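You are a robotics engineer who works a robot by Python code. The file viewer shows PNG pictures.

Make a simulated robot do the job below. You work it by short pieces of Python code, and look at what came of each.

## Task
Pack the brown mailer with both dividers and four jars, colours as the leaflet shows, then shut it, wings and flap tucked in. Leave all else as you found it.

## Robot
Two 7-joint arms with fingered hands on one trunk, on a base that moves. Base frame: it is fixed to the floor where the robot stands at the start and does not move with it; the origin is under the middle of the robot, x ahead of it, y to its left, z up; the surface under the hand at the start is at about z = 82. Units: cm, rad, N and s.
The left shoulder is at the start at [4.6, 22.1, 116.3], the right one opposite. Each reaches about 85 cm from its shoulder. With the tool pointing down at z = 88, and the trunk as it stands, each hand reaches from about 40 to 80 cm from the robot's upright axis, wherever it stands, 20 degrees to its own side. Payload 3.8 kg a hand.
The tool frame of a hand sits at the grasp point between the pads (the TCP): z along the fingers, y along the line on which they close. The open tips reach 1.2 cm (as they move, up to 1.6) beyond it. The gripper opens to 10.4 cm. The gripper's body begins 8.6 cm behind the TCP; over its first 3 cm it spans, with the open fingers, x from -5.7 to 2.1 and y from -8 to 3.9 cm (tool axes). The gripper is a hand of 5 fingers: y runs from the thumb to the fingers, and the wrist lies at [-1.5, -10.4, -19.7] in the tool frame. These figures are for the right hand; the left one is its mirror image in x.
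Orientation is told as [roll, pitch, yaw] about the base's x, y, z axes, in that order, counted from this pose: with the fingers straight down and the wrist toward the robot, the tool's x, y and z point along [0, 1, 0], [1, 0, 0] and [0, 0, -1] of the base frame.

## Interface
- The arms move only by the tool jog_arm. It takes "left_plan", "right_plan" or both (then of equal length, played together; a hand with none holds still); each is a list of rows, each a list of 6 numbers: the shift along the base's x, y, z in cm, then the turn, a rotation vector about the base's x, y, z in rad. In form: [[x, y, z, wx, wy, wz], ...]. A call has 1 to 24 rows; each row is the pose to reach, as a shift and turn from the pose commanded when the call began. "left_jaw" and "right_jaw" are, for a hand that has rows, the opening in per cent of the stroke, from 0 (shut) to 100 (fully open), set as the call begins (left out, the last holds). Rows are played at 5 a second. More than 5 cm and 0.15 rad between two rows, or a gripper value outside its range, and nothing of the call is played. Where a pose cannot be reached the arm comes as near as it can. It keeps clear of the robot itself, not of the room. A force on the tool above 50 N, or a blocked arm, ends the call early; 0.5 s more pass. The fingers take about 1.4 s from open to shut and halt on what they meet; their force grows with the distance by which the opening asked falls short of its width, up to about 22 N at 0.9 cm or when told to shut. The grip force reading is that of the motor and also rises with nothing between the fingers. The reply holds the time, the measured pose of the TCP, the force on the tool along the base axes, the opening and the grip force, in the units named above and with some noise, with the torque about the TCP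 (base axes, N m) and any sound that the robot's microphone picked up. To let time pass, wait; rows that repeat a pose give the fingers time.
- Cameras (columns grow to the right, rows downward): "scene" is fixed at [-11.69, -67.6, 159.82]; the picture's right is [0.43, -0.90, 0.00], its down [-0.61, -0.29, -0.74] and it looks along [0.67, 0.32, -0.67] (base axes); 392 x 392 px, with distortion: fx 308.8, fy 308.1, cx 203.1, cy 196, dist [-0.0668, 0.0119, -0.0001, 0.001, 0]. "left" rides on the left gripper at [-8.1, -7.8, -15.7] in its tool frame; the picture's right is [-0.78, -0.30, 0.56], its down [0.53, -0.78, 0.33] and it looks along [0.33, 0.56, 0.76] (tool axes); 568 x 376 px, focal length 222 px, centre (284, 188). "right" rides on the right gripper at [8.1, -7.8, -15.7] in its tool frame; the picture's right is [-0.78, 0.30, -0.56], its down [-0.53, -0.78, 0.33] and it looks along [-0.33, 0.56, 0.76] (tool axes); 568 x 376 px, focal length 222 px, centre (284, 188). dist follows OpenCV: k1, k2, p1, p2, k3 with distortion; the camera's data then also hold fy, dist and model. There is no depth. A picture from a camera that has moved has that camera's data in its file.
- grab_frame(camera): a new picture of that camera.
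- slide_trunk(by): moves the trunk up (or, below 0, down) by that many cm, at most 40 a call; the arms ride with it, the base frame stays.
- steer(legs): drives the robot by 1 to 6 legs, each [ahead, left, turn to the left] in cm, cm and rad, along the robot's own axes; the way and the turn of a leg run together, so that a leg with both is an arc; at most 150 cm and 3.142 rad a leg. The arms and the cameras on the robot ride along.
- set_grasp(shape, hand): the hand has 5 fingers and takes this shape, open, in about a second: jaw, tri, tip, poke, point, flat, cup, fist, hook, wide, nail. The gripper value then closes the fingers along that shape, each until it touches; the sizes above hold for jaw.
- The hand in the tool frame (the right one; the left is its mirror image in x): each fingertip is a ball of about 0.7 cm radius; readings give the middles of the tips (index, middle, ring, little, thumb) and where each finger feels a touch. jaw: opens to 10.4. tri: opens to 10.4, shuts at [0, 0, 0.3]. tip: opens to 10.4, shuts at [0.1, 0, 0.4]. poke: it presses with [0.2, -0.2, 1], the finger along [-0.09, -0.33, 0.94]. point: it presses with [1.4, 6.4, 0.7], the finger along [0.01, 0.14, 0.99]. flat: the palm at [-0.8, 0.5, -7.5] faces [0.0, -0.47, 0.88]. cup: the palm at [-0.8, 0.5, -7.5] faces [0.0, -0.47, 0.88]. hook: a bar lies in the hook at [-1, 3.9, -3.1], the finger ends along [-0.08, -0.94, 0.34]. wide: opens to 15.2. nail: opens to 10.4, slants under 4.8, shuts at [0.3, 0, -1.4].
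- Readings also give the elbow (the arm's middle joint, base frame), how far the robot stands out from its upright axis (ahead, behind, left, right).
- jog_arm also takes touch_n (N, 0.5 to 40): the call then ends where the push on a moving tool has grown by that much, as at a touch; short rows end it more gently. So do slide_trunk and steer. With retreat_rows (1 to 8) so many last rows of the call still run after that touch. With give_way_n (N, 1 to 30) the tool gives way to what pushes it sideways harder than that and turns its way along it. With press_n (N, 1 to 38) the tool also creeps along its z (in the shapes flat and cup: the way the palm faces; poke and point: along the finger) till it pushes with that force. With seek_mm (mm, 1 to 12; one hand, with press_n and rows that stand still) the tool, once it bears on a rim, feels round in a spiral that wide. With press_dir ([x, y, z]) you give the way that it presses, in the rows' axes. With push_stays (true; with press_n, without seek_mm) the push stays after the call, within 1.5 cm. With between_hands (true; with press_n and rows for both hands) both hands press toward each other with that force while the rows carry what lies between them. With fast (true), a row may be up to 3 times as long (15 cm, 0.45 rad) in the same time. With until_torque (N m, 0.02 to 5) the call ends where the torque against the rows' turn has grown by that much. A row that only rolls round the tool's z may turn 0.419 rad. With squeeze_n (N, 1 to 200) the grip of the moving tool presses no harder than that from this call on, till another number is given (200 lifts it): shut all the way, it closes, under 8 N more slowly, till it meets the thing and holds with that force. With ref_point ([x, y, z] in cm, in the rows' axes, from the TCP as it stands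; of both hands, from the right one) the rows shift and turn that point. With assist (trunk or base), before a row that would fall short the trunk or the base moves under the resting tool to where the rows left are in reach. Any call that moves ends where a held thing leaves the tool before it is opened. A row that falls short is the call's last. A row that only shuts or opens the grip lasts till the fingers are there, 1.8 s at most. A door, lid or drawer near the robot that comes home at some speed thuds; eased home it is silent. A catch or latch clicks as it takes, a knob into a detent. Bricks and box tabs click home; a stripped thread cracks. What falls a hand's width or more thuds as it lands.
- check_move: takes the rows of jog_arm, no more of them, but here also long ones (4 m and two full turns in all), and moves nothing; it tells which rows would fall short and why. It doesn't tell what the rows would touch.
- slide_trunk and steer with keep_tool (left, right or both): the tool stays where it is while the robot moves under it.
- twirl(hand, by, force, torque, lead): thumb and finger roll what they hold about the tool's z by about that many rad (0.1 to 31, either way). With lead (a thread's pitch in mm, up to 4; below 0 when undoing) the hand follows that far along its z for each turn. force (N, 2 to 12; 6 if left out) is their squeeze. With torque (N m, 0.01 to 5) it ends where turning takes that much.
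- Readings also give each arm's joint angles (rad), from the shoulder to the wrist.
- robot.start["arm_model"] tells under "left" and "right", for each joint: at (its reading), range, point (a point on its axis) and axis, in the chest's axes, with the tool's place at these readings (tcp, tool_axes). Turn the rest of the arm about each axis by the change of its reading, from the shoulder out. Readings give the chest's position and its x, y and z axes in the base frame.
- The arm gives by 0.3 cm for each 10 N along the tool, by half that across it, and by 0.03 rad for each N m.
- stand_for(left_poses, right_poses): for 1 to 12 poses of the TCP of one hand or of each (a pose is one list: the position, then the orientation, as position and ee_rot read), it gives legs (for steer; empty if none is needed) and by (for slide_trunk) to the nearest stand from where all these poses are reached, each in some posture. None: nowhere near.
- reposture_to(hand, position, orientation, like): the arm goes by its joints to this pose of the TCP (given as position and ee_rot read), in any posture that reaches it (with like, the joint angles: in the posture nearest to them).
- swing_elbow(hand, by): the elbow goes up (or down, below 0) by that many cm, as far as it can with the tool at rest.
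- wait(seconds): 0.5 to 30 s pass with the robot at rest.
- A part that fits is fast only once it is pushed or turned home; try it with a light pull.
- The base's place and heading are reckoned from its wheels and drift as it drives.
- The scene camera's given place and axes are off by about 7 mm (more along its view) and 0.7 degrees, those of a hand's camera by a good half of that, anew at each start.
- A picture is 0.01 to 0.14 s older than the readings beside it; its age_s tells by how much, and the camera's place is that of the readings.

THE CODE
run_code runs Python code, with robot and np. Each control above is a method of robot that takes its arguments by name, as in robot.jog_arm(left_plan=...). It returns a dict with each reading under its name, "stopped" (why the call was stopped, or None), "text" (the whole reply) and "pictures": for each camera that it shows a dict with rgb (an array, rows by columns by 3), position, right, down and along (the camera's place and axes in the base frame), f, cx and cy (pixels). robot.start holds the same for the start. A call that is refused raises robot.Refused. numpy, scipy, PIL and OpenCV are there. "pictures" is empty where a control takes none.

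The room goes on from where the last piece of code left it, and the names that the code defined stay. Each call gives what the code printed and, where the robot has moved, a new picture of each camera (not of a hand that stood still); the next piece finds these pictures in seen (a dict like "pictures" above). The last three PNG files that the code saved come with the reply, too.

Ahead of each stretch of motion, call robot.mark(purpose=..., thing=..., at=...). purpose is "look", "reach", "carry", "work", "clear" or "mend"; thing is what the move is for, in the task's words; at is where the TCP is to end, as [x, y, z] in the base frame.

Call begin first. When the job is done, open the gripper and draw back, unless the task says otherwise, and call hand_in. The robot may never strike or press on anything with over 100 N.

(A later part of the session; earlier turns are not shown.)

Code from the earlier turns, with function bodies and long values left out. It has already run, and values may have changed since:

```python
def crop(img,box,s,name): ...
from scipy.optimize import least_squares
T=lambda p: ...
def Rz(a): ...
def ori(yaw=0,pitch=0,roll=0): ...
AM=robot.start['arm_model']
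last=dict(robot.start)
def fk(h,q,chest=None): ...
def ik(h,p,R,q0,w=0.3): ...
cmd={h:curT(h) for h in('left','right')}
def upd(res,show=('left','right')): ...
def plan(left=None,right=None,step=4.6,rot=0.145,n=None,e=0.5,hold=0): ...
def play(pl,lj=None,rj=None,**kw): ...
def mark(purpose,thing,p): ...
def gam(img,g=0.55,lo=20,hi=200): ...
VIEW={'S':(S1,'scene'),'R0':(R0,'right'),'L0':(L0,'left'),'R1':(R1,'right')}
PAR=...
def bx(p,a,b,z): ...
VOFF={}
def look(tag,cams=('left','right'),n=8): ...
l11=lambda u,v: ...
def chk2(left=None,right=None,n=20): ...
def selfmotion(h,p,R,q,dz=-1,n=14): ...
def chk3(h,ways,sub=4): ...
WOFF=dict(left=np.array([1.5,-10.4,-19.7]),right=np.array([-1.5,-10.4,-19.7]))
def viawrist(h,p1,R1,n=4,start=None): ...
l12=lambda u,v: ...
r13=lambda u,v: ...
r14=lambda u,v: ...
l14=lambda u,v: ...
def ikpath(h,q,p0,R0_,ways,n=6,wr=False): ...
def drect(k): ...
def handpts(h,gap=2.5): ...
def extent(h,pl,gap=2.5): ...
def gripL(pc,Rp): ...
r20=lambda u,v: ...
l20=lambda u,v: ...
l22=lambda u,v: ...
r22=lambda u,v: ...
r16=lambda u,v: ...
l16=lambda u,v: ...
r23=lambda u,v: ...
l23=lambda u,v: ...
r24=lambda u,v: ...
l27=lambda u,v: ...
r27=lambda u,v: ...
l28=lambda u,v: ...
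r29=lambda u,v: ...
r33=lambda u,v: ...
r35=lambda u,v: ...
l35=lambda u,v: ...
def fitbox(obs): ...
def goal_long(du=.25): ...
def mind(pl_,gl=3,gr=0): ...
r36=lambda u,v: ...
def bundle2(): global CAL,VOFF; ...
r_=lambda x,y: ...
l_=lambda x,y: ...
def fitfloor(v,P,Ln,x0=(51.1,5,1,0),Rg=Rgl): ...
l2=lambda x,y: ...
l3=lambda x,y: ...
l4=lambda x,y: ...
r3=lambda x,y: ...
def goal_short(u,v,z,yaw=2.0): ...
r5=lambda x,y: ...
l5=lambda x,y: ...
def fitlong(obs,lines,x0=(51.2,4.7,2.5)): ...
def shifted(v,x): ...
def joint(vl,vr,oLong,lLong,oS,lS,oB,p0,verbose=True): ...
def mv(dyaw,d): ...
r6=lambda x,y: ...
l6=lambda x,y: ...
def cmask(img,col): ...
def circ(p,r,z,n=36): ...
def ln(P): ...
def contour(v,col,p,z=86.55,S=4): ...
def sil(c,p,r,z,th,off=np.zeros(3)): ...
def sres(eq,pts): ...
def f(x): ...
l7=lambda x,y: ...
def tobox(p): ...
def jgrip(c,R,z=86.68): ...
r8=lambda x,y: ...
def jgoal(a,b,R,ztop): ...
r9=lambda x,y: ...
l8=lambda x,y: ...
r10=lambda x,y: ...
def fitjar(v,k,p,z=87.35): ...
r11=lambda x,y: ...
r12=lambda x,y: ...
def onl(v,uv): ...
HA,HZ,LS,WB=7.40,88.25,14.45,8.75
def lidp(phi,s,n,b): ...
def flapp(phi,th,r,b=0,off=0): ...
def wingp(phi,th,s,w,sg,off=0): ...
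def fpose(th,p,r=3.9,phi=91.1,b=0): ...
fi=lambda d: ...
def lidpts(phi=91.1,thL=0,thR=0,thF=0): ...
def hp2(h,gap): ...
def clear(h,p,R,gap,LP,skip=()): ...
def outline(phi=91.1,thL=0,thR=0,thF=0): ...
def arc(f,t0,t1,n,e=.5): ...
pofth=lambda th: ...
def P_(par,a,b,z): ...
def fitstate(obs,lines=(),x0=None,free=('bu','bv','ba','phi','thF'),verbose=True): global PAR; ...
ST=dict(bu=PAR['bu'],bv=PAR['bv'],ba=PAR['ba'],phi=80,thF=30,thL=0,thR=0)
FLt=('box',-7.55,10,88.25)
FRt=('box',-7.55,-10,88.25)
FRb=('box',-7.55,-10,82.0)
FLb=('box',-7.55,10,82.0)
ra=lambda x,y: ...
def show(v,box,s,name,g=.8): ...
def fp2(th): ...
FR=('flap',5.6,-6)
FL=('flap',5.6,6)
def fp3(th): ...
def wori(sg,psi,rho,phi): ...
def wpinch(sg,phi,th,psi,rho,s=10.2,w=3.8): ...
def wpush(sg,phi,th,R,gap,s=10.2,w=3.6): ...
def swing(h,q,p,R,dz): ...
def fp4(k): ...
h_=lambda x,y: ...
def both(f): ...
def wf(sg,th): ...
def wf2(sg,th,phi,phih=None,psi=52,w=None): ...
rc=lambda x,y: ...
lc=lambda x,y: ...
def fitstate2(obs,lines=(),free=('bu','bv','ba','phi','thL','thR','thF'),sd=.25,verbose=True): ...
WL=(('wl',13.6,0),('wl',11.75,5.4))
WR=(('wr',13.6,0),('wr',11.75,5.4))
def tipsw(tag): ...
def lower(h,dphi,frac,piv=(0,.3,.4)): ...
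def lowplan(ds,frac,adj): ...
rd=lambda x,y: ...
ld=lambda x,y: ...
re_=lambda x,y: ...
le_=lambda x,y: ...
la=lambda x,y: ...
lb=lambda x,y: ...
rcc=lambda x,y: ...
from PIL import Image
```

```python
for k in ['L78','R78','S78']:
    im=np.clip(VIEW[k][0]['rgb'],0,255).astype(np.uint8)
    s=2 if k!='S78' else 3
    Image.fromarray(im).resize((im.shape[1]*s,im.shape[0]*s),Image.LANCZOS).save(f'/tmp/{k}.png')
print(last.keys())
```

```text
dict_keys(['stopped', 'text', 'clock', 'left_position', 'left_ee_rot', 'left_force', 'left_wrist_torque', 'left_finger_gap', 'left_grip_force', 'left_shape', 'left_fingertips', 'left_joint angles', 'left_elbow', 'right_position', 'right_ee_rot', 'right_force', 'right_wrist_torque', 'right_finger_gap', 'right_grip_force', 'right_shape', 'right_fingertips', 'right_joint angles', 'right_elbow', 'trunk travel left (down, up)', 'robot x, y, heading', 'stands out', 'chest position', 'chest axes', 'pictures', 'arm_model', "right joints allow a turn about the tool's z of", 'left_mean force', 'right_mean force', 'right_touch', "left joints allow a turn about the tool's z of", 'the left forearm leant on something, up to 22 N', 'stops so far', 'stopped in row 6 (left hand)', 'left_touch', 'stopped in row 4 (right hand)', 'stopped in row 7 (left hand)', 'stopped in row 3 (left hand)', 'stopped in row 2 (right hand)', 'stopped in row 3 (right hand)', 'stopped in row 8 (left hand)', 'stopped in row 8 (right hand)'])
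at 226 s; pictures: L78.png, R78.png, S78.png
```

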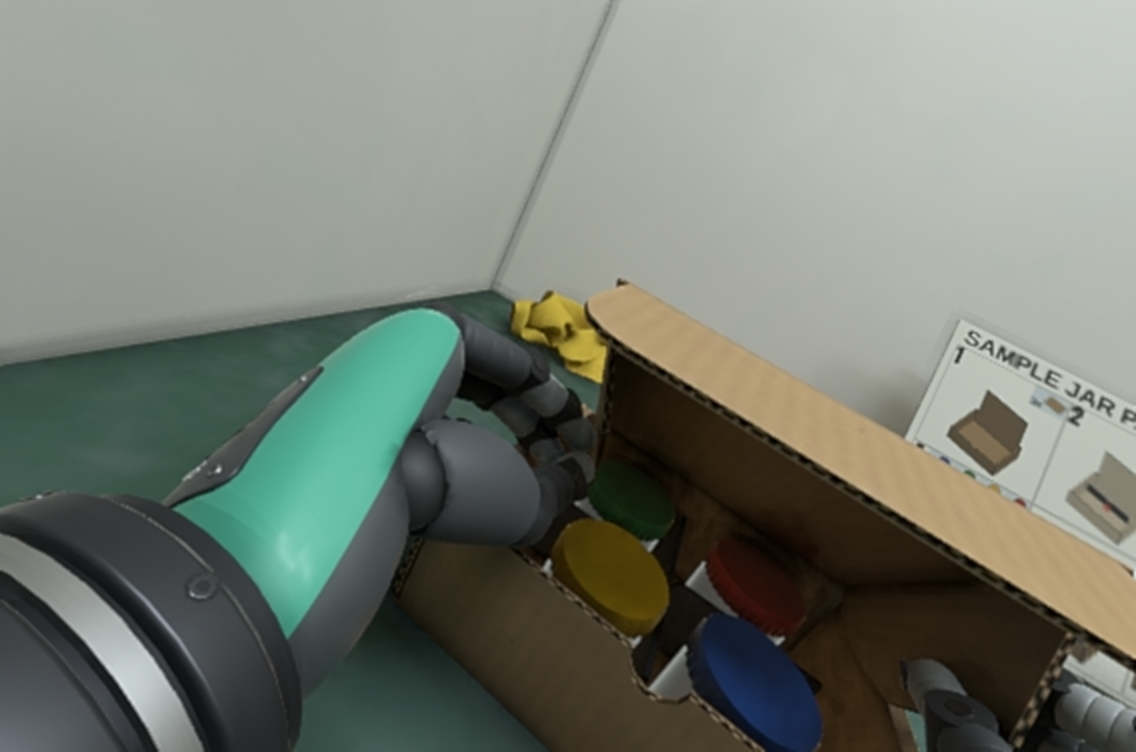

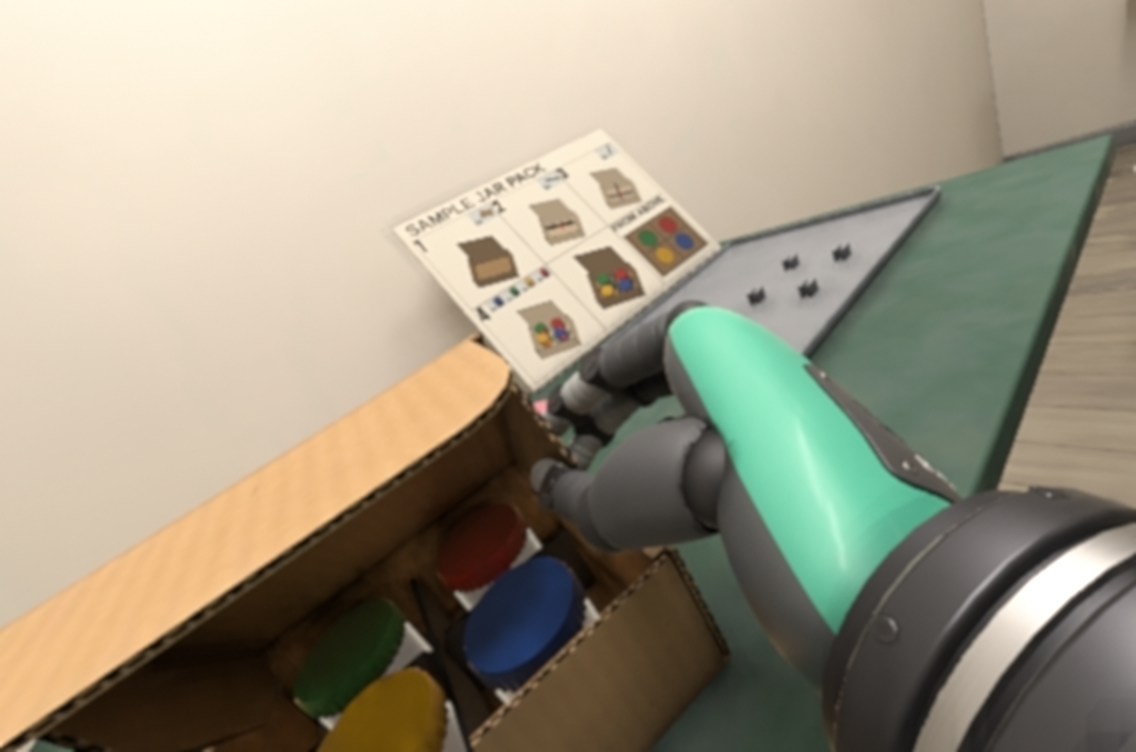

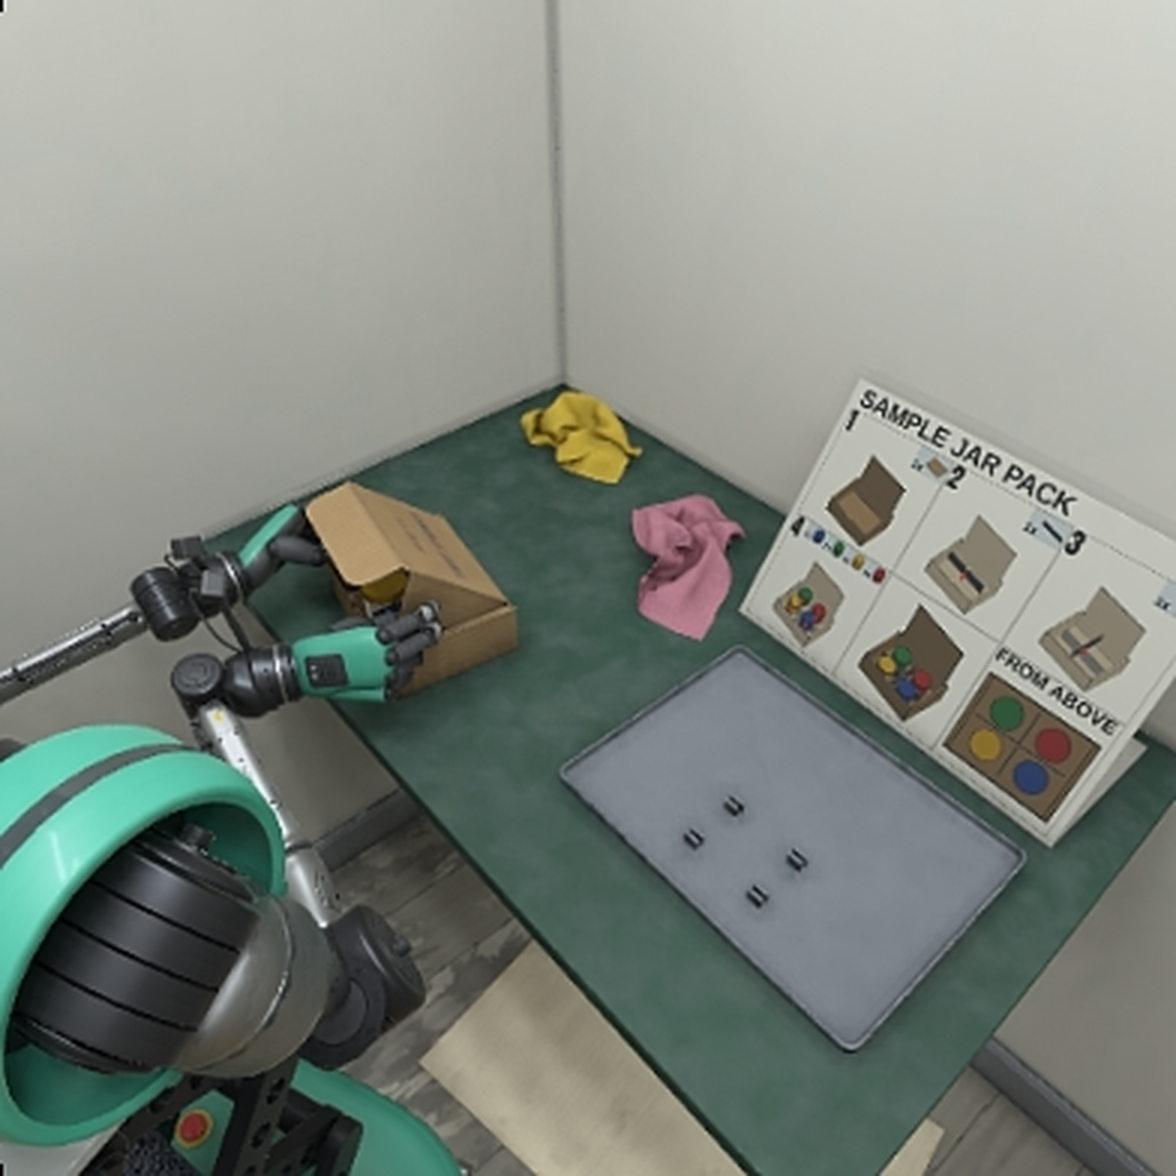

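```python
print(cmd['left'][0],tobox(cmd['left'][0]),cmd['right'][0],tobox(cmd['right'][0]),VOFF.get('L77'),VOFF.get('R77'))
qL=np.array(last['left_joint angles']);qR=np.array(last['right_joint angles'])
print(np.array(AM['left']['range']).T)
pL,RL=cmd['left'];pR,RR=cmd['right']
print('wristL',pL+RL@WOFF['left'],'axes',RL.T.round(2))
RB=Rz(PAR['ba'])
def onlid(h,R,phi,s,b,gap=0,d=0):
    "TCP so that hand just touches the lid's outer face around (s,b); d>0 = off"
    P,rr,N=hp2(h,gap);nout=lidp(phi,s,-1,b)-lidp(phi,s,0,b)
    W=P@R.T;k=np.argmin(W@nout-rr)
    return lidp(phi,s,-.15-d-rr[k],b)-W[k],N[k],P[k]
for o in [(-25,12,-35),(-10,15,-40),(0,15,-45),(-25,5,-30),(-40,10,-30),(10,10,-45),(-10,0,-35)]:
    R=ori(*o);p,nm,pp=onlid('left',R,42,6,1)
    LP=lidpts(42,88,88,52)
    print(o,p,nm,pp,clear('left',p,R,0,LP,skip=('tip','ttip','fing')),clear('left',p,R,0,{'flap':LP['flap']}),'wrist',(p+R@WOFF['left']).round(1))
```

```text
[49.71 14.86 90.51] [-3.42  6.72 90.51] [47.81 -0.87 91.43] [-2.6  -9.1  91.43] [ 0.17  0.21 -0.29] [-0.17 -0.21 -0.32]
[[-1.15 -0.4  -2.57  0.03 -2.86 -2.01 -3.  ]
 [ 2.97  2.57  2.57  2.51  2.86  2.01  3.  ]]
wristL [27.88 19.44 91.42] axes [[-0.01  0.44 -0.9 ]
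 [ 0.64  0.7   0.33]
 [ 0.77 -0.57 -0.29]]
(-25, 12, -35) [65.07 -9.43 83.16] body [  1.5 -10.4 -19.7] (0.0, 'body', 'lid') (4.8, 'body', 'flap') wrist [58.3  7.6 95.9]
(-10, 15, -40) [69.36 -8.41 84.99] body [  1.5 -10.4 -19.7] (0.0, 'body', 'lid') (4.8, 'body', 'flap') wrist [58.3  7.6 95.9]
(0, 15, -45) [71.64 -7.42 86.2 ] body [  1.5 -10.4 -19.7] (0.0, 'body', 'lid') (4.8, 'body', 'flap') wrist [58.3  7.6 95.9]
(-25, 5, -30) [56.35  7.85 93.29] ttip [-0.   -0.75  0.3 ] (0.4, 'thumb', 'lid') (2.5, 'thumb', 'flap') wrist [ 50.4  22.9 108.6]
(-40, 10, -30) [56.25  7.69 93.36] ttip [-0.   -0.75  0.3 ] (0.4, 'thumb', 'lid') (3.1, 'thumb', 'flap') wrist [ 53.4  24.6 107.6]
(10, 10, -45) [73.15 -5.03 85.08] body [  1.5 -10.4 -19.7] (0.0, 'body', 'lid') (4.8, 'body', 'flap') wrist [58.3  7.6 95.9]
(-10, 0, -35) [56.39  8.06 93.22] ttip [-0.   -0.75  0.3 ] (0.3, 'thumb', 'lid') (1.9, 'thumb', 'flap') wrist [ 48.3  22.2 108.5]
at 226 s; pictures: none, as the robot has not moved
```

```python
def onlid(h,R,phi,s,b,gap=0,d=0):
    P,rr,N=hp2(h,gap);nout=lidp(phi,s,-1,b)-lidp(phi,s,0,b)
    m=np.isin(N,('tip','ttip','fing'));W=P@R.T;sc=np.where(m,W@nout-rr,99);k=np.argmin(sc)
    return lidp(phi,s,-.15-d-rr[k],b)-W[k],N[k],P[k]
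LP=lidpts(42,88,88,52)
oL=VOFF['L77'];oR=VOFF['R77']
p1=pL+RB@np.array([-.3,4.5,1.5]);
res=[]
for o in [(-25,5,-30),(-25,0,-35),(-40,10,-30),(-40,5,-35),(-10,-5,-40),(-10,-10,-40),(-55,15,-25),(-55,25,-20),(-25,-5,-45),(0,-15,-45),(-70,30,-10)]:
    R=ori(*o);p,nm,pp=onlid('left',R,42,6,1.5)
    for ov in [(30,20,-50),(20,10,-50),(30,45,-15),(10,20,-40)]:
        ways=[(p1,ori(45,19,-66)),(bx(PAR,-1,13,98),ori(*ov)),(p+[0.5,3,3.5],R),(p,R)]
        q,info=ikpath('left',qL,pL,RL,ways)
        print(o,ov,nm,clear('left',p,R,0,LP,skip=('tip','ttip','fing')),'wr',(p+R@WOFF['left']).round(0),q.round(2),fi(info),T(fk('left',q)[2][3]).round(0))
```

```text
(-25, 0, -35) (30, 45, -15) ttip (0.5, 'thumb', 'lid') wr [ 52.  24. 108.] [ 1.32  0.15 -0.79  0.68  1.58 -1.34 -0.36] {'err': 0.02, 'tr': 10.8, 'ev': 30.0, 'ez': 91.0, 'j6': 0.15, 'mg': 0.47} [ 20.  19. 107.]
(-25, 0, -35) (10, 20, -40) ttip (0.5, 'thumb', 'lid') wr [ 52.  24. 108.] [ 1.86  0.1  -2.54  0.67  0.28  1.04  2.36] {'err': 0.01, 'tr': 10.6, 'ev': 35.0, 'ez': 91.0, 'j6': 0.04, 'mg': 0.02} [ 21.  19. 119.]
(-40, 10, -30) (30, 20, -50) ttip (0.5, 'thumb', 'lid') wr [ 53.  25. 108.] [ 1.44  0.08 -0.97  0.38  1.9  -1.39 -0.84] {'err': 0.63, 'tr': 11.9, 'ev': 34.0, 'ez': 91.0, 'j6': 0.15, 'mg': 0.16} [ 22.  17. 110.]
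(-40, 10, -30) (20, 10, -50) ttip (0.5, 'thumb', 'lid') wr [ 53.  25. 108.] [ 1.46  0.09 -1.08  0.38  2.   -1.37 -0.84] {'err': 0.63, 'tr': 12.1, 'ev': 34.0, 'ez': 91.0, 'j6': 0.12, 'mg': 0.16} [ 22.  18. 111.]
(-40, 10, -30) (30, 45, -15) ttip (0.5, 'thumb', 'lid') wr [ 53.  25. 108.] [ 1.42  0.06 -0.83  0.38  1.75 -1.42 -0.83] {'err': 0.63, 'tr': 12.7, 'ev': 31.0, 'ez': 91.0, 'j6': 0.15, 'mg': 0.16} [ 22.  17. 110.]
(-40, 10, -30) (10, 20, -40) ttip (0.5, 'thumb', 'lid') wr [ 53.  25. 108.] [ 1.7   0.05 -2.39  0.38  0.21  1.28  2.09] {'err': 0.63, 'tr': 11.1, 'ev': 35.0, 'ez': 91.0, 'j6': 0.04, 'mg': 0.15} [ 22.  17. 114.]
(-40, 5, -35) (30, 20, -50) ttip (0.5, 'thumb', 'lid') wr [ 55.  25. 108.] [ 1.5  -0.01 -0.97  0.19  1.87 -1.47 -0.83] {'err': 2.17, 'tr': 11.4, 'ev': 34.0, 'ez': 91.0, 'j6': 0.15, 'mg': 0.16} [ 23.  15. 112.]
(-40, 5, -35) (20, 10, -50) ttip (0.5, 'thumb', 'lid') wr [ 55.  25. 108.] [ 1.51 -0.01 -1.07  0.19  1.97 -1.46 -0.83] {'err': 2.17, 'tr': 11.7, 'ev': 34.0, 'ez': 91.0, 'j6': 0.12, 'mg': 0.16} [ 23.  15. 112.]
(-40, 5, -35) (30, 45, -15) ttip (0.5, 'thumb', 'lid') wr [ 55.  25. 108.] [ 1.49 -0.02 -0.84  0.19  1.74 -1.48 -0.82] {'err': 2.17, 'tr': 12.1, 'ev': 31.0, 'ez': 91.0, 'j6': 0.15, 'mg': 0.16} [ 23.  15. 112.]
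(-40, 5, -35) (10, 20, -40) ttip (0.5, 'thumb', 'lid') wr [ 55.  25. 108.] [ 1.64 -0.03 -2.43  0.19  0.21  1.41  2.21] {'err': 2.17, 'tr': 10.9, 'ev': 35.0, 'ez': 91.0, 'j6': 0.04, 'mg': 0.11} [ 23.  15. 112.]
(-10, -5, -40) (30, 20, -50) ttip (0.4, 'thumb', 'lid') wr [ 50.  24. 108.] [ 1.36  0.36 -1.16  0.93  1.83 -1.08  0.02] {'err': 0.02, 'tr': 8.9, 'ev': 34.0, 'ez': 91.0, 'j6': 0.15, 'mg': 0.71} [ 17.  24. 108.]
(-10, -5, -40) (20, 10, -50) ttip (0.4, 'thumb', 'lid') wr [ 50.  24. 108.] [ 1.39  0.37 -1.21  0.93  1.88 -1.06  0.01] {'err': 0.04, 'tr': 9.4, 'ev': 34.0, 'ez': 91.0, 'j6': 0.12, 'mg': 0.71} [ 17.  24. 109.]
(-10, -5, -40) (30, 45, -15) ttip (0.4, 'thumb', 'lid') wr [ 50.  24. 108.] [ 1.2   0.25 -0.75  0.93  1.46 -1.25  0.03] {'err': 0.01, 'tr': 9.2, 'ev': 29.0, 'ez': 91.0, 'j6': 0.15, 'mg': 0.58} [ 17.  21. 104.]
(-10, -5, -40) (10, 20, -40) ttip (0.4, 'thumb', 'lid') wr [ 50.  24. 108.] [ 1.96  0.2  -2.53  0.93  0.27  0.81  2.59] {'err': 0.01, 'tr': 10.0, 'ev': 35.0, 'ez': 91.0, 'j6': 0.04, 'mg': 0.02} [ 20.  21. 121.]
(-10, -10, -40) (30, 20, -50) ttip (0.5, 'thumb', 'lid') wr [ 51.  24. 109.] [ 1.4   0.3  -1.17  0.82  1.82 -1.16  0.04] {'err': 0.02, 'tr': 9.2, 'ev': 34.0, 'ez': 91.0, 'j6': 0.15, 'mg': 0.66} [ 18.  23. 109.]
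(-10, -10, -40) (20, 10, -50) ttip (0.5, 'thumb', 'lid') wr [ 51.  24. 109.] [ 1.43  0.31 -1.23  0.82  1.88 -1.14  0.04] {'err': 0.04, 'tr': 9.8, 'ev': 34.0, 'ez': 91.0, 'j6': 0.12, 'mg': 0.66} [ 18.  23. 110.]
(-10, -10, -40) (30, 45, -15) ttip (0.5, 'thumb', 'lid') wr [ 51.  24. 109.] [ 1.25  0.19 -0.73  0.82  1.41 -1.32  0.05] {'err': 0.01, 'tr': 9.4, 'ev': 29.0, 'ez': 91.0, 'j6': 0.15, 'mg': 0.58} [ 19.  20. 106.]
(-10, -10, -40) (10, 20, -40) ttip (0.5, 'thumb', 'lid') wr [ 51.  24. 109.] [ 1.93  0.15 -2.54  0.82  0.2   0.9   2.72] {'err': 0.01, 'tr': 10.5, 'ev': 35.0, 'ez': 91.0, 'j6': 0.04, 'mg': 0.02} [ 21.  20. 120.]
(-55, 15, -25) (30, 20, -50) ttip (0.5, 'thumb', 'lid') wr [ 56.  25. 107.] [ 1.5  -0.02 -0.9   0.19  1.87 -1.53 -1.16] {'err': 2.5, 'tr': 12.1, 'ev': 34.0, 'ez': 91.0, 'j6': 0.15, 'mg': 0.16} [ 23.  15. 112.]
(-55, 15, -25) (20, 10, -50) ttip (0.5, 'thumb', 'lid') wr [ 56.  25. 107.] [ 1.51 -0.01 -1.02  0.19  1.99 -1.52 -1.16] {'err': 2.5, 'tr': 12.3, 'ev': 34.0, 'ez': 91.0, 'j6': 0.12, 'mg': 0.16} [ 23.  15. 112.]
(-55, 15, -25) (30, 45, -15) ttip (0.5, 'thumb', 'lid') wr [ 56.  25. 107.] [ 1.5  -0.01 -0.94  0.19  1.91 -1.53 -1.16] {'err': 2.5, 'tr': 13.5, 'ev': 32.0, 'ez': 91.0, 'j6': 0.15, 'mg': 0.16} [ 23.  15. 112.]
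(-55, 15, -25) (10, 20, -40) ttip (0.5, 'thumb', 'lid') wr [ 56.  25. 107.] [ 1.63 -0.02 -2.35  0.19  0.19  1.47  1.88] {'err': 2.5, 'tr': 10.7, 'ev': 35.0, 'ez': 91.0, 'j6': 0.04, 'mg': 0.16} [ 23.  15. 112.]
(-55, 25, -20) (30, 20, -50) ttip (0.3, 'thumb', 'lid') wr [ 53.  27. 105.] [ 1.46  0.01 -0.84  0.19  1.95 -1.49 -1.31] {'err': 0.92, 'tr': 12.3, 'ev': 34.0, 'ez': 91.0, 'j6': 0.15, 'mg': 0.16} [ 22.  16. 111.]
(-55, 25, -20) (20, 10, -50) ttip (0.3, 'thumb', 'lid') wr [ 53.  27. 105.] [ 1.47  0.02 -0.95  0.19  2.07 -1.49 -1.31] {'err': 0.92, 'tr': 12.4, 'ev': 34.0, 'ez': 91.0, 'j6': 0.12, 'mg': 0.16} [ 22.  16. 111.]
(-55, 25, -20) (30, 45, -15) ttip (0.3, 'thumb', 'lid') wr [ 53.  27. 105.] [ 1.46  0.01 -0.83  0.19  1.94 -1.5  -1.31] {'err': 0.92, 'tr': 14.2, 'ev': 33.0, 'ez': 91.0, 'j6': 0.15, 'mg': 0.16} [ 22.  16. 111.]
(-55, 25, -20) (10, 20, -40) ttip (0.3, 'thumb', 'lid') wr [ 53.  27. 105.] [ 1.58  0.02 -2.17  0.19  0.15  1.44  1.73] {'err': 0.92, 'tr': 10.8, 'ev': 35.0, 'ez': 91.0, 'j6': 0.04, 'mg': 0.16} [ 22.  16. 111.]
(-25, -5, -45) (30, 20, -50) ttip (0.4, 'thumb', 'lid') wr [ 54.  26. 107.] [ 1.5   0.   -1.06  0.19  1.95 -1.42 -0.49] {'err': 1.61, 'tr': 10.9, 'ev': 34.0, 'ez': 91.0, 'j6': 0.15, 'mg': 0.16} [ 23.  15. 112.]
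(-25, -5, -45) (20, 10, -50) ttip (0.4, 'thumb', 'lid') wr [ 54.  26. 107.] [ 1.5   0.01 -1.11  0.19  2.   -1.41 -0.49] {'err': 1.61, 'tr': 11.2, 'ev': 34.0, 'ez': 91.0, 'j6': 0.12, 'mg': 0.16} [ 23.  15. 112.]
(-25, -5, -45) (30, 45, -15) ttip (0.4, 'thumb', 'lid') wr [ 54.  26. 107.] [ 1.47 -0.02 -0.74  0.19  1.63 -1.45 -0.48] {'err': 1.61, 'tr': 11.1, 'ev': 30.0, 'ez': 91.0, 'j6': 0.15, 'mg': 0.16} [ 23.  15. 112.]
(-25, -5, -45) (10, 20, -40) ttip (0.4, 'thumb', 'lid') wr [ 54.  26. 107.] [ 1.62 -0.02 -2.42  0.19  0.19  1.36  2.55] {'err': 1.62, 'tr': 11.5, 'ev': 35.0, 'ez': 91.0, 'j6': 0.04, 'mg': 0.03} [ 23.  15. 112.]
(0, -15, -45) (30, 20, -50) ttip (0.4, 'thumb', 'lid') wr [ 50.  24. 108.] [ 1.38  0.37 -1.19  0.94  1.81 -1.08  0.31] {'err': 0.01, 'tr': 8.6, 'ev': 34.0, 'ez': 91.0, 'j6': 0.15, 'mg': 0.71} [ 17.  24. 108.]
(0, -15, -45) (20, 10, -50) ttip (0.4, 'thumb', 'lid') wr [ 50.  24. 108.] [ 1.4   0.38 -1.25  0.94  1.86 -1.06  0.31] {'err': 0.04, 'tr': 9.1, 'ev': 34.0, 'ez': 91.0, 'j6': 0.12, 'mg': 0.71} [ 17.  25. 109.]
(0, -15, -45) (30, 45, -15) ttip (0.4, 'thumb', 'lid') wr [ 50.  24. 108.] [ 1.17  0.23 -0.68  0.94  1.34 -1.3   0.31] {'err': 0.01, 'tr': 8.6, 'ev': 28.0, 'ez': 91.0, 'j6': 0.15, 'mg': 0.58} [ 17.  21. 104.]
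(0, -15, -45) (10, 20, -40) ttip (0.4, 'thumb', 'lid') wr [ 50.  24. 108.] [ 1.96  0.2  -2.53  0.94  0.2   0.79  2.91] {'err': 0.01, 'tr': 10.4, 'ev': 35.0, 'ez': 91.0, 'j6': 0.04, 'mg': 0.02} [ 20.  21. 121.]
(-70, 30, -10) (30, 20, -50) ttip (0.3, 'thumb', 'lid') wr [ 54.  27. 105.] [ 1.45  0.01 -0.77  0.19  1.92 -1.58 -1.54] {'err': 1.97, 'tr': 12.9, 'ev': 34.0, 'ez': 91.0, 'j6': 0.15, 'mg': 0.16} [ 22.  16. 111.]
(-70, 30, -10) (20, 10, -50) ttip (0.3, 'thumb', 'lid') wr [ 54.  27. 105.] [ 1.46  0.02 -0.9   0.19  2.05 -1.57 -1.55] {'err': 1.97, 'tr': 12.9, 'ev': 34.0, 'ez': 91.0, 'j6': 0.12, 'mg': 0.16} [ 22.  16. 111.]
(-70, 30, -10) (30, 45, -15) ttip (0.3, 'thumb', 'lid') wr [ 54.  27. 105.] [ 1.45  0.02 -0.87  0.19  2.02 -1.57 -1.55] {'err': 1.97, 'tr': 16.0, 'ev': 33.0, 'ez': 91.0, 'j6': 0.15, 'mg': 0.16} [ 22.  16. 111.]
(-70, 30, -10) (10, 20, -40) ttip (0.3, 'thumb', 'lid') wr [ 54.  27. 105.] [ 1.58  0.02 -2.2   0.19  0.2   1.52  1.49] {'err': 1.97, 'tr': 11.1, 'ev': 35.0, 'ez': 91.0, 'j6': 0.04, 'mg': 0.16} [ 22.  16. 111.]
at 226 s; pictures: none, as the robot has not moved
```

```python
def gaps(h,p,R,gap,LP):
    P,rr,N=hp2(h,gap);W=p+P@R.T;Q=np.vstack(list(LP.values()))
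    return np.linalg.norm(W[:,None]-Q[None],axis=2).min(1)-rr-.15,N
CAM={'left':np.array([-8.1,-7.8,-15.7]),'right':np.array([8.1,-7.8,-15.7])}
for o in [(-25,12,-35),(-25,18,-35),(-25,15,-45),(-10,10,-35),(-10,5,-45),(-10,0,-35),(0,0,-40),(10,-5,-45),(20,-10,-45),(-15,10,-30),(-35,22,-30)]:
    R=ori(*o);p,nm,pp=onlid('left',R,42,6.3,1.5)
    g,N=gaps('left',p,R,0,LP)
    ways=[(p1,ori(42,25,-60)),(bx(PAR,-1,13,98),ori(25,40,-20)),(p+[0.5,3,3.5],R),(p,R)]
    q,info=ikpath('left',qL,pL,RL,ways)
    print(o,nm,'thumb',g[N=='thumb'].round(1),'body',g[N=='body'].min().round(1),'tip',g[N=='tip'].round(1),'cam',tobox(p+R@CAM['left']).round(0),'wr',tobox(p+R@WOFF['left']).round(0),q.round(2),fi(info))
```

```text
(-25, 12, -35) ttip thumb [0.3 0.4 0.5 0.6 0.7 0.8 0.6 0.9 1.2] body 2.8 tip [1.4 1. ] cam [ -6.   7. 109.] wr [ -6.  17. 106.] [ 1.23  0.31 -0.89  0.9   1.82 -1.15 -0.46] {'err': 0.01, 'tr': 9.7, 'ev': 32.0, 'ez': 91.0, 'j6': 0.16, 'mg': 0.61}
(-25, 18, -35) ttip thumb [0.2 0.2 0.2 0.2 0.3 0.3 0.1 0.2 0.4] body 2.0 tip [1.4 1.2] cam [ -8.   7. 108.] wr [ -7.  17. 105.] [ 1.18  0.35 -0.87  0.96  1.89 -1.09 -0.55] {'err': 0.01, 'tr': 9.8, 'ev': 32.0, 'ez': 91.0, 'j6': 0.16, 'mg': 0.61}
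(-25, 15, -45) ttip thumb [0.2 0.2 0.3 0.3 0.3 0.3 0.1 0.3 0.5] body 2.3 tip [1.5 1. ] cam [ -6.  10. 108.] wr [ -5.  19. 103.] [ 1.25  0.21 -0.8   0.64  1.94 -1.28 -0.61] {'err': 0.02, 'tr': 11.0, 'ev': 32.0, 'ez': 91.0, 'j6': 0.16, 'mg': 0.44}
(-10, 10, -35) ttip thumb [0.2 0.2 0.3 0.3 0.3 0.4 0.2 0.3 0.5] body 1.4 tip [1.5 0.9] cam [ -7.   4. 109.] wr [ -9.  14. 107.] [ 1.15  0.46 -0.93  1.22  1.62 -0.92 -0.04] {'err': 0.01, 'tr': 7.9, 'ev': 31.0, 'ez': 91.0, 'j6': 0.16, 'mg': 0.61}
(-10, 5, -45) ttip thumb [0.2 0.2 0.3 0.3 0.4 0.4 0.2 0.4 0.5] body 1.6 tip [1.5 0.7] cam [ -5.   7. 110.] wr [ -7.  17. 105.] [ 1.15  0.37 -0.85  1.03  1.73 -1.06 -0.1 ] {'err': 0.01, 'tr': 8.5, 'ev': 31.0, 'ez': 91.0, 'j6': 0.16, 'mg': 0.61}
(-10, 0, -35) ttip thumb [0.3 0.5 0.7 0.9 1.  1.2 1.  1.5 1.9] body 2.8 tip [1.4 0.7] cam [ -4.   4. 111.] wr [ -6.  14. 109.] [ 1.22  0.37 -0.91  1.09  1.54 -1.1   0.05] {'err': 0.01, 'tr': 8.0, 'ev': 31.0, 'ez': 91.0, 'j6': 0.16, 'mg': 0.61}
(0, 0, -40) ttip thumb [0.2 0.3 0.4 0.5 0.5 0.6 0.4 0.7 0.9] body 1.3 tip [1.5 0.5] cam [ -4.   4. 111.] wr [ -9.  14. 108.] [ 1.14  0.44 -0.89  1.24  1.47 -0.99  0.29] {'err': 0.0, 'tr': 7.2, 'ev': 31.0, 'ez': 91.0, 'j6': 0.16, 'mg': 0.61}
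(10, -5, -45) ttip thumb [0.2 0.2 0.3 0.3 0.3 0.4 0.2 0.3 0.4] body 0.2 tip [1.5 0.2] cam [ -4.   5. 111.] wr [-10.  13. 107.] [ 1.08  0.46 -0.85  1.32  1.35 -0.96  0.57] {'err': 0.0, 'tr': 6.5, 'ev': 30.0, 'ez': 91.0, 'j6': 0.16, 'mg': 0.61}
(20, -10, -45) tip thumb [0.2 0.3 0.3 0.4 0.4 0.5 0.3 0.4 1.2] body 0.1 tip [1.5 0. ] cam [ -4.   3. 112.] wr [-11.  10. 109.] [ 1.03  0.49 -0.82  1.49  1.13 -1.03  0.93] {'err': 0.0, 'tr': 5.7, 'ev': 30.0, 'ez': 91.0, 'j6': 0.16, 'mg': 0.61}
(-15, 10, -30) ttip thumb [0.2 0.3 0.4 0.5 0.6 0.7 0.5 0.8 1. ] body 2.2 tip [1.4 1. ] cam [ -7.   3. 110.] wr [ -8.  14. 108.] [ 1.19  0.44 -0.95  1.2   1.61 -0.96 -0.12] {'err': 0.01, 'tr': 8.1, 'ev': 31.0, 'ez': 91.0, 'j6': 0.16, 'mg': 0.61}
(-35, 22, -30) ttip thumb [0.2 0.3 0.3 0.4 0.4 0.4 0.2 0.4 0.6] body 2.5 tip [1.3 1.3] cam [ -8.   8. 107.] wr [ -6.  18. 105.] [ 1.23  0.29 -0.87  0.82  1.95 -1.19 -0.78] {'err': 0.02, 'tr': 11.0, 'ev': 33.0, 'ez': 91.0, 'j6': 0.16, 'mg': 0.61}
at 226 s; pictures: none, as the robot has not moved
```

```python
tipsw('77')
print(np.array(last['left_fingertips']),np.array(last['right_fingertips']))
def boxpts():
    P=[]
    for a in np.linspace(-7.6,7.6,31):
        for b in (-10,-9.45,-8.93,8.93,9.45,10): P.append(bx(PAR,a,b,88.1))
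    for b in np.linspace(-10,10,41):
        for a in (-7.55,-7.25):
            for z in np.arange(82,88.2,.6).tolist()+[88.1]:
                if abs(b)<1.6 and z>87.3: continue
                P.append(bx(PAR,a,b,z))
    for a in np.linspace(-7.6,7.6,31):
        for z in np.arange(82,88.2,.6):
            for b in(-9.85,9.85): P.append(bx(PAR,a,b,z))
    return np.array(P)
RLF=ori(-12,3,-33)
pT,_,_=onlid('left',RLF,42,6.3,1.5,d=.9);pT=pT-oL
waysL=[(pL+RB@np.array([-.9,2.2,.1]),ori(47,19,-71)),(pL+RB@np.array([-1.2,5.5,1.8]),ori(42,25,-60)),(bx(PAR,-1.5,13,98),ori(25,38,-22)),(pT+[0.3,3,3.5],RLF),(pT,RLF)]
PL=plan(left=waysL)
print(len(PL['left'][0]))
LPa=lidpts(42,88,87,52);LPa['box']=boxpts()
q=qL
for p,R in zip(*PL['left']):
    q,err=ik('left',p,R,q)
    ft=np.array(last['left_fingertips'])
    th=least_squares(lambda x:wingp(42,88,x[0],x[1],1,x[2])-(p+oL+R@ft[4]),[10,3.9,0]).x
    print(tobox(p+oL).round(1),clear('left',p+oL,R,0,LPa),'thumb',th.round(1),q.round(2),round(err,2),T(fk('left',q)[2][3]).round(0),(p+R@WOFF['left']).round(0),mind({'left':([p],[R]),'right':([pR],[RR])},0,0))
print(chk2(left=waysL))
```

```text
left [array([9.2 , 4.52, 0.89]), array([8.46, 5.68, 1.84]), array([9.25, 6.07, 0.88])]
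right [array([9.47, 3.13, 0.78]), array([8.74, 4.91, 0.93]), array([ 9.52,  4.72, -0.6 ])]
[[-0.76  1.08  0.29]
 [ 0.82  0.55  0.26]
 [ 2.48 -0.53 -6.38]
 [ 3.71 -0.64 -6.9 ]
 [-0.13 -0.32  0.09]] [[ 0.92  1.33  0.42]
 [-0.88  0.65  0.25]
 [-2.47 -0.48 -6.47]
 [-3.58 -0.59 -6.86]
 [ 0.25 -0.66  0.22]]
18
[-4.1  8.8 90.3] (-0.7, 'tip', 'wl') thumb [ 9.9  6.2 -0.5] [ 0.26  0.6  -0.45  1.8   0.14 -0.13  1.57] 0.0 [-6. 23. 92.] [27. 21. 92.] [5.]
[-4.4 10.5 90.6] (0.4, 'ttip', 'wl') thumb [10.4  6.2  1.2] [ 0.31  0.68 -0.48  1.8   0.17 -0.14  1.57] 0.0 [-5. 25. 93.] [27. 23. 93.] [6.2]
[-4.5 12.1 91.5] (1.6, 'ttip', 'wl') thumb [11.1  5.7  2.8] [ 0.37  0.76 -0.52  1.8   0.19 -0.16  1.56] 0.0 [-5. 27. 95.] [28. 25. 95.] [7.1]
[-4.4 12.5 92.5] (2.0, 'ttip', 'wl') thumb [11.6  4.9  3.3] [ 0.43  0.81 -0.56  1.83  0.18 -0.23  1.52] 0.0 [-5. 28. 97.] [28. 25. 97.] [6.6]
[-3.9 12.7 93.9] (2.3, 'ttip', 'wl') thumb [12.1  3.7  3.5] [ 0.49  0.83 -0.59  1.87  0.16 -0.33  1.47] 0.0 [-4. 29. 98.] [29. 24. 99.] [5.9]
[-3.2 12.9 95.4] (2.1, 'thumb', 'flap') thumb [12.7  2.1  3.7] [ 0.58  0.85 -0.65  1.9   0.16 -0.43  1.4 ] 0.0 [-3. 30. 99.] [ 29.  23. 101.] [5.5]
[-2.4 13.  96.9] (2.3, 'thumb', 'flap') thumb [13.   0.5  4. ] [ 0.67  0.85 -0.7   1.91  0.17 -0.54  1.32] 0.0 [ -1.  30. 100.] [ 30.  22. 104.] [5.4]
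[-1.6 13.2 97.7] (2.5, 'thumb', 'flap') thumb [12.9 -0.6  4.2] [ 0.76  0.83 -0.76  1.91  0.15 -0.63  1.22] 0.0 [  0.  30. 100.] [ 31.  21. 105.] [5.2]
[-0.8 13.2 97.7] (2.8, 'thumb', 'lid') thumb [12.4 -1.2  4.2] [ 0.89  0.86 -0.85  1.86  0.38 -0.61  1.08] 0.0 [  1.  31. 102.] [ 33.  22. 107.] [7.]
[ 0.2 12.6 97.7] (2.6, 'thumb', 'lid') thumb [11.7 -1.8  3.6] [ 1.03  0.86 -0.94  1.76  0.73 -0.59  0.84] 0.01 [  3.  32. 105.] [ 35.  24. 109.] [9.5]
[ 1.2 11.5 97.7] (2.3, 'thumb', 'lid') thumb [11.  -2.5  2.6] [ 1.12  0.8  -0.98  1.65  1.05 -0.63  0.58] 0.01 [  5.  32. 105.] [ 37.  25. 110.] [11.8]
[ 2.2 10.2 97.7] (2.1, 'ttip', 'wl') thumb [10.3 -3.2  1.4] [ 1.17  0.72 -0.97  1.53  1.28 -0.73  0.36] 0.0 [  8.  31. 106.] [ 40.  26. 111.] [13.9]
[ 3.1  8.7 97.7] (2.4, 'ttip', 'lid') thumb [ 9.7 -3.9 -0.1] [ 1.21  0.63 -0.96  1.4   1.43 -0.84  0.21] 0.0 [ 10.  29. 106.] [ 42.  26. 112.] [15.8]
[ 3.8  7.2 97.7] (2.9, 'ttip', 'lid') thumb [ 9.2 -4.4 -1.6] [ 1.26  0.55 -0.95  1.27  1.52 -0.96  0.1 ] 0.0 [ 12.  28. 107.] [ 45.  26. 113.] [15.5]
[ 4.2  5.8 97.6] (3.2, 'ttip', 'lid') thumb [ 8.8 -4.7 -3. ] [ 1.3   0.46 -0.95  1.14  1.59 -1.06  0.02] 0.0 [ 14.  26. 107.] [ 47.  26. 113.] [14.5]
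[ 4.5  4.4 97.6] (3.4, 'ttip', 'lid') thumb [ 8.6 -4.9 -4.3] [ 1.33  0.4  -0.95  1.04  1.64 -1.13 -0.03] 0.0 [ 16.  25. 108.] [ 48.  25. 113.] [13.5]
[ 4.6  3.  96. ] (2.2, 'ttip', 'lid') thumb [ 7.4 -3.9 -5.8] [ 1.29  0.39 -0.96  1.08  1.62 -1.09 -0.01] 0.0 [ 16.  25. 107.] [ 48.  24. 111.] [11.8]
[ 4.7  1.6 94.1] (0.9, 'ttip', 'lid') thumb [ 6.2 -2.6 -7.2] [ 1.26  0.39 -0.98  1.11  1.6  -1.05  0.01] 0.0 [ 16.  25. 106.] [ 48.  22. 110.] [10.2]
every row is in reach
at 226 s; pictures: scene
```

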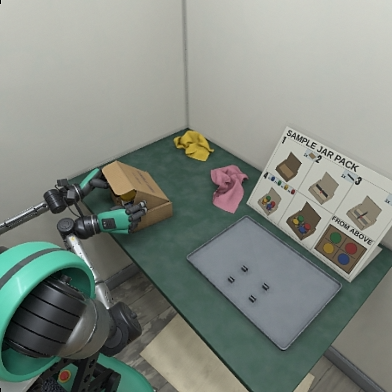

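```python
def simL(ways,verbose=False,LP=None):
    PL=plan(left=ways);q=qL;ev=[];cl=[];md=[]
    for p,R in zip(*PL['left']):
        q,err=ik('left',p,R,q);e=T(fk('left',q)[2][3]);ev.append(e[1]);c=clear('left',p+oL,R,0,LP or LPa);cl.append(c[0]);md.append(mind({'left':([p],[R]),'right':([pR],[RR])},0,0)[0])
        if verbose: print(tobox(p+oL).round(1),c,q.round(2),round(err,2),e.round(0),(p+R@WOFF['left']).round(0),md[-1])
    print('n',len(ev),'ev',np.round(ev).astype(int),'cl',min(cl[2:-1]),'md',min(md),q.round(2));return PL
for RF in [(-12,3,-33),(-8,0,-27),(-15,4,-25)]:
  RLF=ori(*RF);pT,_,_=onlid('left',RLF,42,6.3,1.5,d=.9);pT=pT-oL
  for v1,v2,b2 in [((46,25,-58),(28,42,-15),12.5),((48,28,-55),(25,45,-10),12.5),((48,28,-50),(15,42,-8),12.3),((50,25,-55),(35,35,-20),12.5)]:
    ways=[(pL+RB@np.array([-.7,2.2,.1]),ori(48,19,-70)),(pL+RB@np.array([-.8,4.8,1.8]),ori(*v1)),(bx(PAR,-.5,b2,97.5),ori(*v2)),(pT+[0.,2.5,3.],RLF),(pT,RLF)]
    print(RF,v1,v2,end=' ');simL(ways)
```

```text
(-12, 3, -33) (46, 25, -58) (28, 42, -15) n 20 ev [22 23 24 25 26 26 26 26 26 28 29 30 30 29 28 27 25 24 24 23] cl 0.5 md 3.4 [ 1.19  0.34 -0.83  1.11  1.47 -1.12  0.  ]
(-12, 3, -33) (48, 28, -55) (25, 45, -10) n 21 ev [22 23 23 23 23 24 24 25 25 26 28 29 29 29 28 27 26 25 24 24 23] cl 0.1 md 2.1 [ 1.18  0.33 -0.8   1.11  1.45 -1.14  0.  ]
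(-12, 3, -33) (48, 28, -50) (15, 42, -8) n 20 ev [22 23 23 23 23 24 26 27 28 29 30 31 30 30 28 27 26 25 24 24] cl 0.4 md 2.1 [ 1.22  0.36 -0.89  1.11  1.52 -1.09  0.01]
(-12, 3, -33) (50, 25, -55) (35, 35, -20) n 19 ev [22 23 23 23 23 24 25 25 26 27 28 28 27 27 26 24 23 23 22] cl 0.4 md 3.2 [ 1.15  0.29 -0.72  1.11  1.38 -1.18 -0.  ]
(-8, 0, -27) (46, 25, -58) (28, 42, -15) n 20 ev [22 23 24 25 25 26 26 26 26 27 29 29 29 28 28 26 25 24 24 23] cl 0.5 md 3.5 [ 1.2   0.34 -0.85  1.19  1.29 -1.15  0.17]
(-8, 0, -27) (48, 28, -55) (25, 45, -10) n 21 ev [22 23 23 23 23 24 24 25 25 25 27 28 29 28 28 27 26 25 24 23 23] cl 0.0 md 2.1 [ 1.18  0.32 -0.81  1.19  1.26 -1.17  0.16]
(-8, 0, -27) (48, 28, -50) (15, 42, -8) n 20 ev [22 23 23 23 23 24 26 27 28 28 30 30 30 29 28 27 26 25 24 24] cl 0.3 md 2.1 [ 1.23  0.36 -0.91  1.19  1.34 -1.12  0.18]
(-8, 0, -27) (50, 25, -55) (35, 35, -20) n 19 ev [22 23 23 23 23 24 25 25 26 27 28 28 27 26 25 24 23 23 22] cl 0.3 md 3.2 [ 1.15  0.3  -0.75  1.19  1.21 -1.2   0.15]
(-15, 4, -25) (46, 25, -58) (28, 42, -15) n 20 ev [22 23 24 25 26 26 26 26 26 28 29 30 30 29 28 27 26 25 24 24] cl 0.5 md 3.4 [ 1.22  0.35 -0.88  1.17  1.4  -1.12 -0.01]
(-15, 4, -25) (48, 28, -55) (25, 45, -10) n 21 ev [22 23 23 23 23 24 24 25 25 25 27 29 29 29 29 28 27 25 24 24 23] cl 0.0 md 2.1 [ 1.2   0.34 -0.85  1.17  1.37 -1.13 -0.01]
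(-15, 4, -25) (48, 28, -50) (15, 42, -8) n 20 ev [22 23 23 23 23 24 26 27 28 28 30 31 30 30 29 28 26 25 25 24] cl 0.3 md 2.1 [ 1.24  0.37 -0.94  1.17  1.44 -1.09 -0.  ]
(-15, 4, -25) (50, 25, -55) (35, 35, -20) n 19 ev [22 23 23 23 23 24 25 25 26 27 28 28 28 27 26 25 24 23 23] cl 0.4 md 3.2 [ 1.17  0.31 -0.78  1.17  1.31 -1.17 -0.02]
at 226 s; pictures: none, as the robot has not moved
```

```python
RLF=ori(-12,2,-31);pT,_,_=onlid('left',RLF,42,6.3,1.5,d=1.0);pT=pT-oL
waysL=[(pL+RB@np.array([-.7,2.4,.2]),ori(48,19,-70)),(pL+RB@np.array([-.8,5.3,2.2]),ori(49,23,-58)),(bx(PAR,-.3,12.6,97.3),ori(35,33,-24)),(pT+[0.,2.5,2.8],RLF),(pT,RLF)]
PLl=simL(waysL,True)
```

```text
[-3.9  8.9 90.4] (-0.7, 'tip', 'wl') [ 0.26  0.58 -0.44  1.81  0.13 -0.16  1.56] 0.0 [-5. 22. 92.] [28. 21. 92.] 4.7
[-4.1 10.4 90.8] (0.2, 'ttip', 'wl') [ 0.28  0.61 -0.43  1.83  0.12 -0.22  1.55] 0.0 [-5. 23. 92.] [28. 22. 93.] 5.2
[-4.2 11.8 91.7] (1.2, 'ttip', 'wl') [ 0.3   0.64 -0.42  1.86  0.11 -0.32  1.53] 0.0 [-5. 24. 93.] [28. 22. 95.] 5.4
[-4.  12.3 92.7] (1.7, 'thumb', 'wl') [ 0.34  0.65 -0.44  1.9   0.07 -0.45  1.5 ] 0.0 [-4. 25. 93.] [28. 22. 98.] 5.0
[-3.3 12.4 93.9] (1.5, 'thumb', 'flap') [ 0.42  0.67 -0.48  1.93  0.07 -0.56  1.44] 0.0 [-3. 26. 94.] [ 29.  21. 100.] 4.8
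[-2.3 12.5 95.3] (0.8, 'thumb', 'flap') [ 0.52  0.67 -0.54  1.93  0.08 -0.68  1.35] 0.0 [-1. 26. 95.] [ 30.  20. 102.] 5.5
[-1.1 12.7 96.5] (1.2, 'thumb', 'flap') [ 0.63  0.65 -0.61  1.91  0.08 -0.79  1.26] 0.0 [ 1. 27. 96.] [ 32.  19. 105.] 5.5
[-0.2 12.8 97. ] (1.3, 'thumb', 'flap') [ 0.71  0.63 -0.67  1.89  0.06 -0.89  1.17] 0.0 [ 3. 27. 97.] [ 33.  17. 106.] 5.0
[ 0.5 12.7 97. ] (1.7, 'thumb', 'lid') [ 0.8   0.67 -0.7   1.83  0.32 -0.84  1.03] 0.0 [ 4. 28. 99.] [ 35.  20. 108.] 7.9
[ 1.2 12.  97. ] (1.8, 'thumb', 'lid') [ 0.89  0.68 -0.74  1.75  0.59 -0.82  0.84] 0.0 [  5.  29. 100.] [ 36.  22. 109.] 10.5
[ 1.9 11.  97. ] (1.7, 'thumb', 'lid') [ 0.97  0.66 -0.76  1.65  0.84 -0.84  0.64] 0.0 [  7.  29. 102.] [ 38.  23. 110.] 12.3
[ 2.6  9.8 97. ] (1.7, 'ttip', 'lid') [ 1.03  0.61 -0.76  1.55  1.04 -0.89  0.46] 0.0 [  9.  28. 102.] [ 40.  24. 111.] 13.9
[ 3.2  8.4 97. ] (2.0, 'ttip', 'lid') [ 1.09  0.54 -0.76  1.43  1.18 -0.97  0.31] 0.0 [ 11.  27. 103.] [ 42.  24. 112.] 15.4
[ 3.7  6.9 97. ] (2.3, 'ttip', 'lid') [ 1.14  0.47 -0.76  1.32  1.29 -1.06  0.19] 0.0 [ 13.  26. 104.] [ 44.  25. 112.] 15.0
[ 4.   5.6 97. ] (2.6, 'ttip', 'lid') [ 1.19  0.41 -0.76  1.2   1.36 -1.14  0.09] 0.0 [ 14.  25. 105.] [ 46.  24. 113.] 14.0
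[ 4.3  4.3 97. ] (2.8, 'ttip', 'lid') [ 1.23  0.34 -0.77  1.09  1.42 -1.21  0.01] 0.0 [ 16.  24. 105.] [ 48.  24. 113.] 13.1
[ 4.5  3.  96. ] (2.2, 'ttip', 'lid') [ 1.22  0.32 -0.78  1.09  1.41 -1.2   0.01] 0.0 [ 16.  23. 105.] [ 48.  23. 112.] 11.8
[ 4.8  1.6 94.2] (1.0, 'ttip', 'lid') [ 1.19  0.31 -0.79  1.11  1.39 -1.16  0.02] 0.0 [ 16.  23. 104.] [ 48.  22. 110.] 10.2
n 18 ev [22 23 24 25 26 26 27 27 28 29 29 28 27 26 25 24 23 23] cl 0.8 md 4.7 [ 1.19  0.31 -0.79  1.11  1.39 -1.16  0.02]
at 226 s; pictures: none, as the robot has not moved
```

```python
waysL=[(pL+RB@np.array([-.7,2.5,.2]),ori(48,19,-70)),(pL+RB@np.array([-.8,5.7,2.2]),ori(49,23,-58)),(bx(PAR,-.2,13.3,97.3),ori(35,33,-24)),(pT+[0.,2.5,2.8],RLF),(pT,RLF)]
PLl=simL(waysL)
ps,Rs=PLl['left']
mark('reach','lid of the mailer',pT)
r=play({'left':(ps[:8],Rs[:8])},squeeze_n=200)
e=T(np.array(last['left_elbow']))
if not r['stopped'] and e[1]<30.5 and e[2]<102:
    r=play({'left':(ps[8:],Rs[8:])})
upd(r,show=('right',))
look('79',['left','right','scene'])
for k in ['L79','R79','S79']:
    im=np.clip(VIEW[k][0]['rgb'],0,255).astype(np.uint8)
    s=2 if k!='S79' else 3
    Image.fromarray(im).resize((im.shape[1]*s,im.shape[0]*s),Image.LANCZOS).save(f'/tmp/{k}.png')
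```

```text
n 18 ev [22 23 24 25 26 27 27 27 28 29 29 28 28 26 25 24 23 23] cl 1.3 md 4.7 [ 1.19  0.32 -0.81  1.11  1.4  -1.16  0.02]
left p [54.04 20.79 97.2 ] eul [-24.2 -32.8  35.4] F [-0.6   0.39 -0.4 ] tq [0.02, 0.02, -0.01] gap 0.0 grip 22.0 elb [ 3. 28. 98.] q [0.738, 0.649, -0.691, 1.874, 0.072, -0.876, 1.194]
  | right_touch: [[1.13, 0.82, 0.73], [-0.53, 0.26, 0.91], -, -, [-0.16, -0.56, -0.65]]
  | left joints allow a turn about the tool's z of: [0.873, -2.443]
  | stops so far: 1
left p [56.68  8.26 94.38] eul [-30.5  -2.  -12.1] F [ 0.5   1.63 -0.5 ] tq [-0.02, 0.03, 0.0] gap 0.0 grip 22.1 elb [ 16.  24. 105.] q [1.236, 0.36, -0.909, 1.121, 1.484, -1.103, 0.035]
  | right_touch: [[1.19, 0.81, 0.62], [-0.41, 0.37, 0.97], -, -, [-0.11, -0.61, -0.44]]
  | left joints allow a turn about the tool's z of: [0.698, -1.745]
  | stops so far: 1
right p [47.74 -0.67 91.54] eul [ 73.  -19.1 -70.8] F [-0.84 -0.58  2.3 ] tq [0.02, -0.03, -0.11] gap 0.31 grip 5.0 elb [ 22. -29.  89.] q [0.45, 0.04, -1.038, 1.63, -1.295, -1.843, 2.513]
  | right_touch: [[1.19, 0.81, 0.62], [-0.41, 0.37, 0.97], -, -, [-0.11, -0.61, -0.44]]
  | left joints allow a turn about the tool's z of: [0.698, -1.745]
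  | stops so far: 1
at 231 s; pictures: scene, left, L79.png, R79.png, S79.png
```

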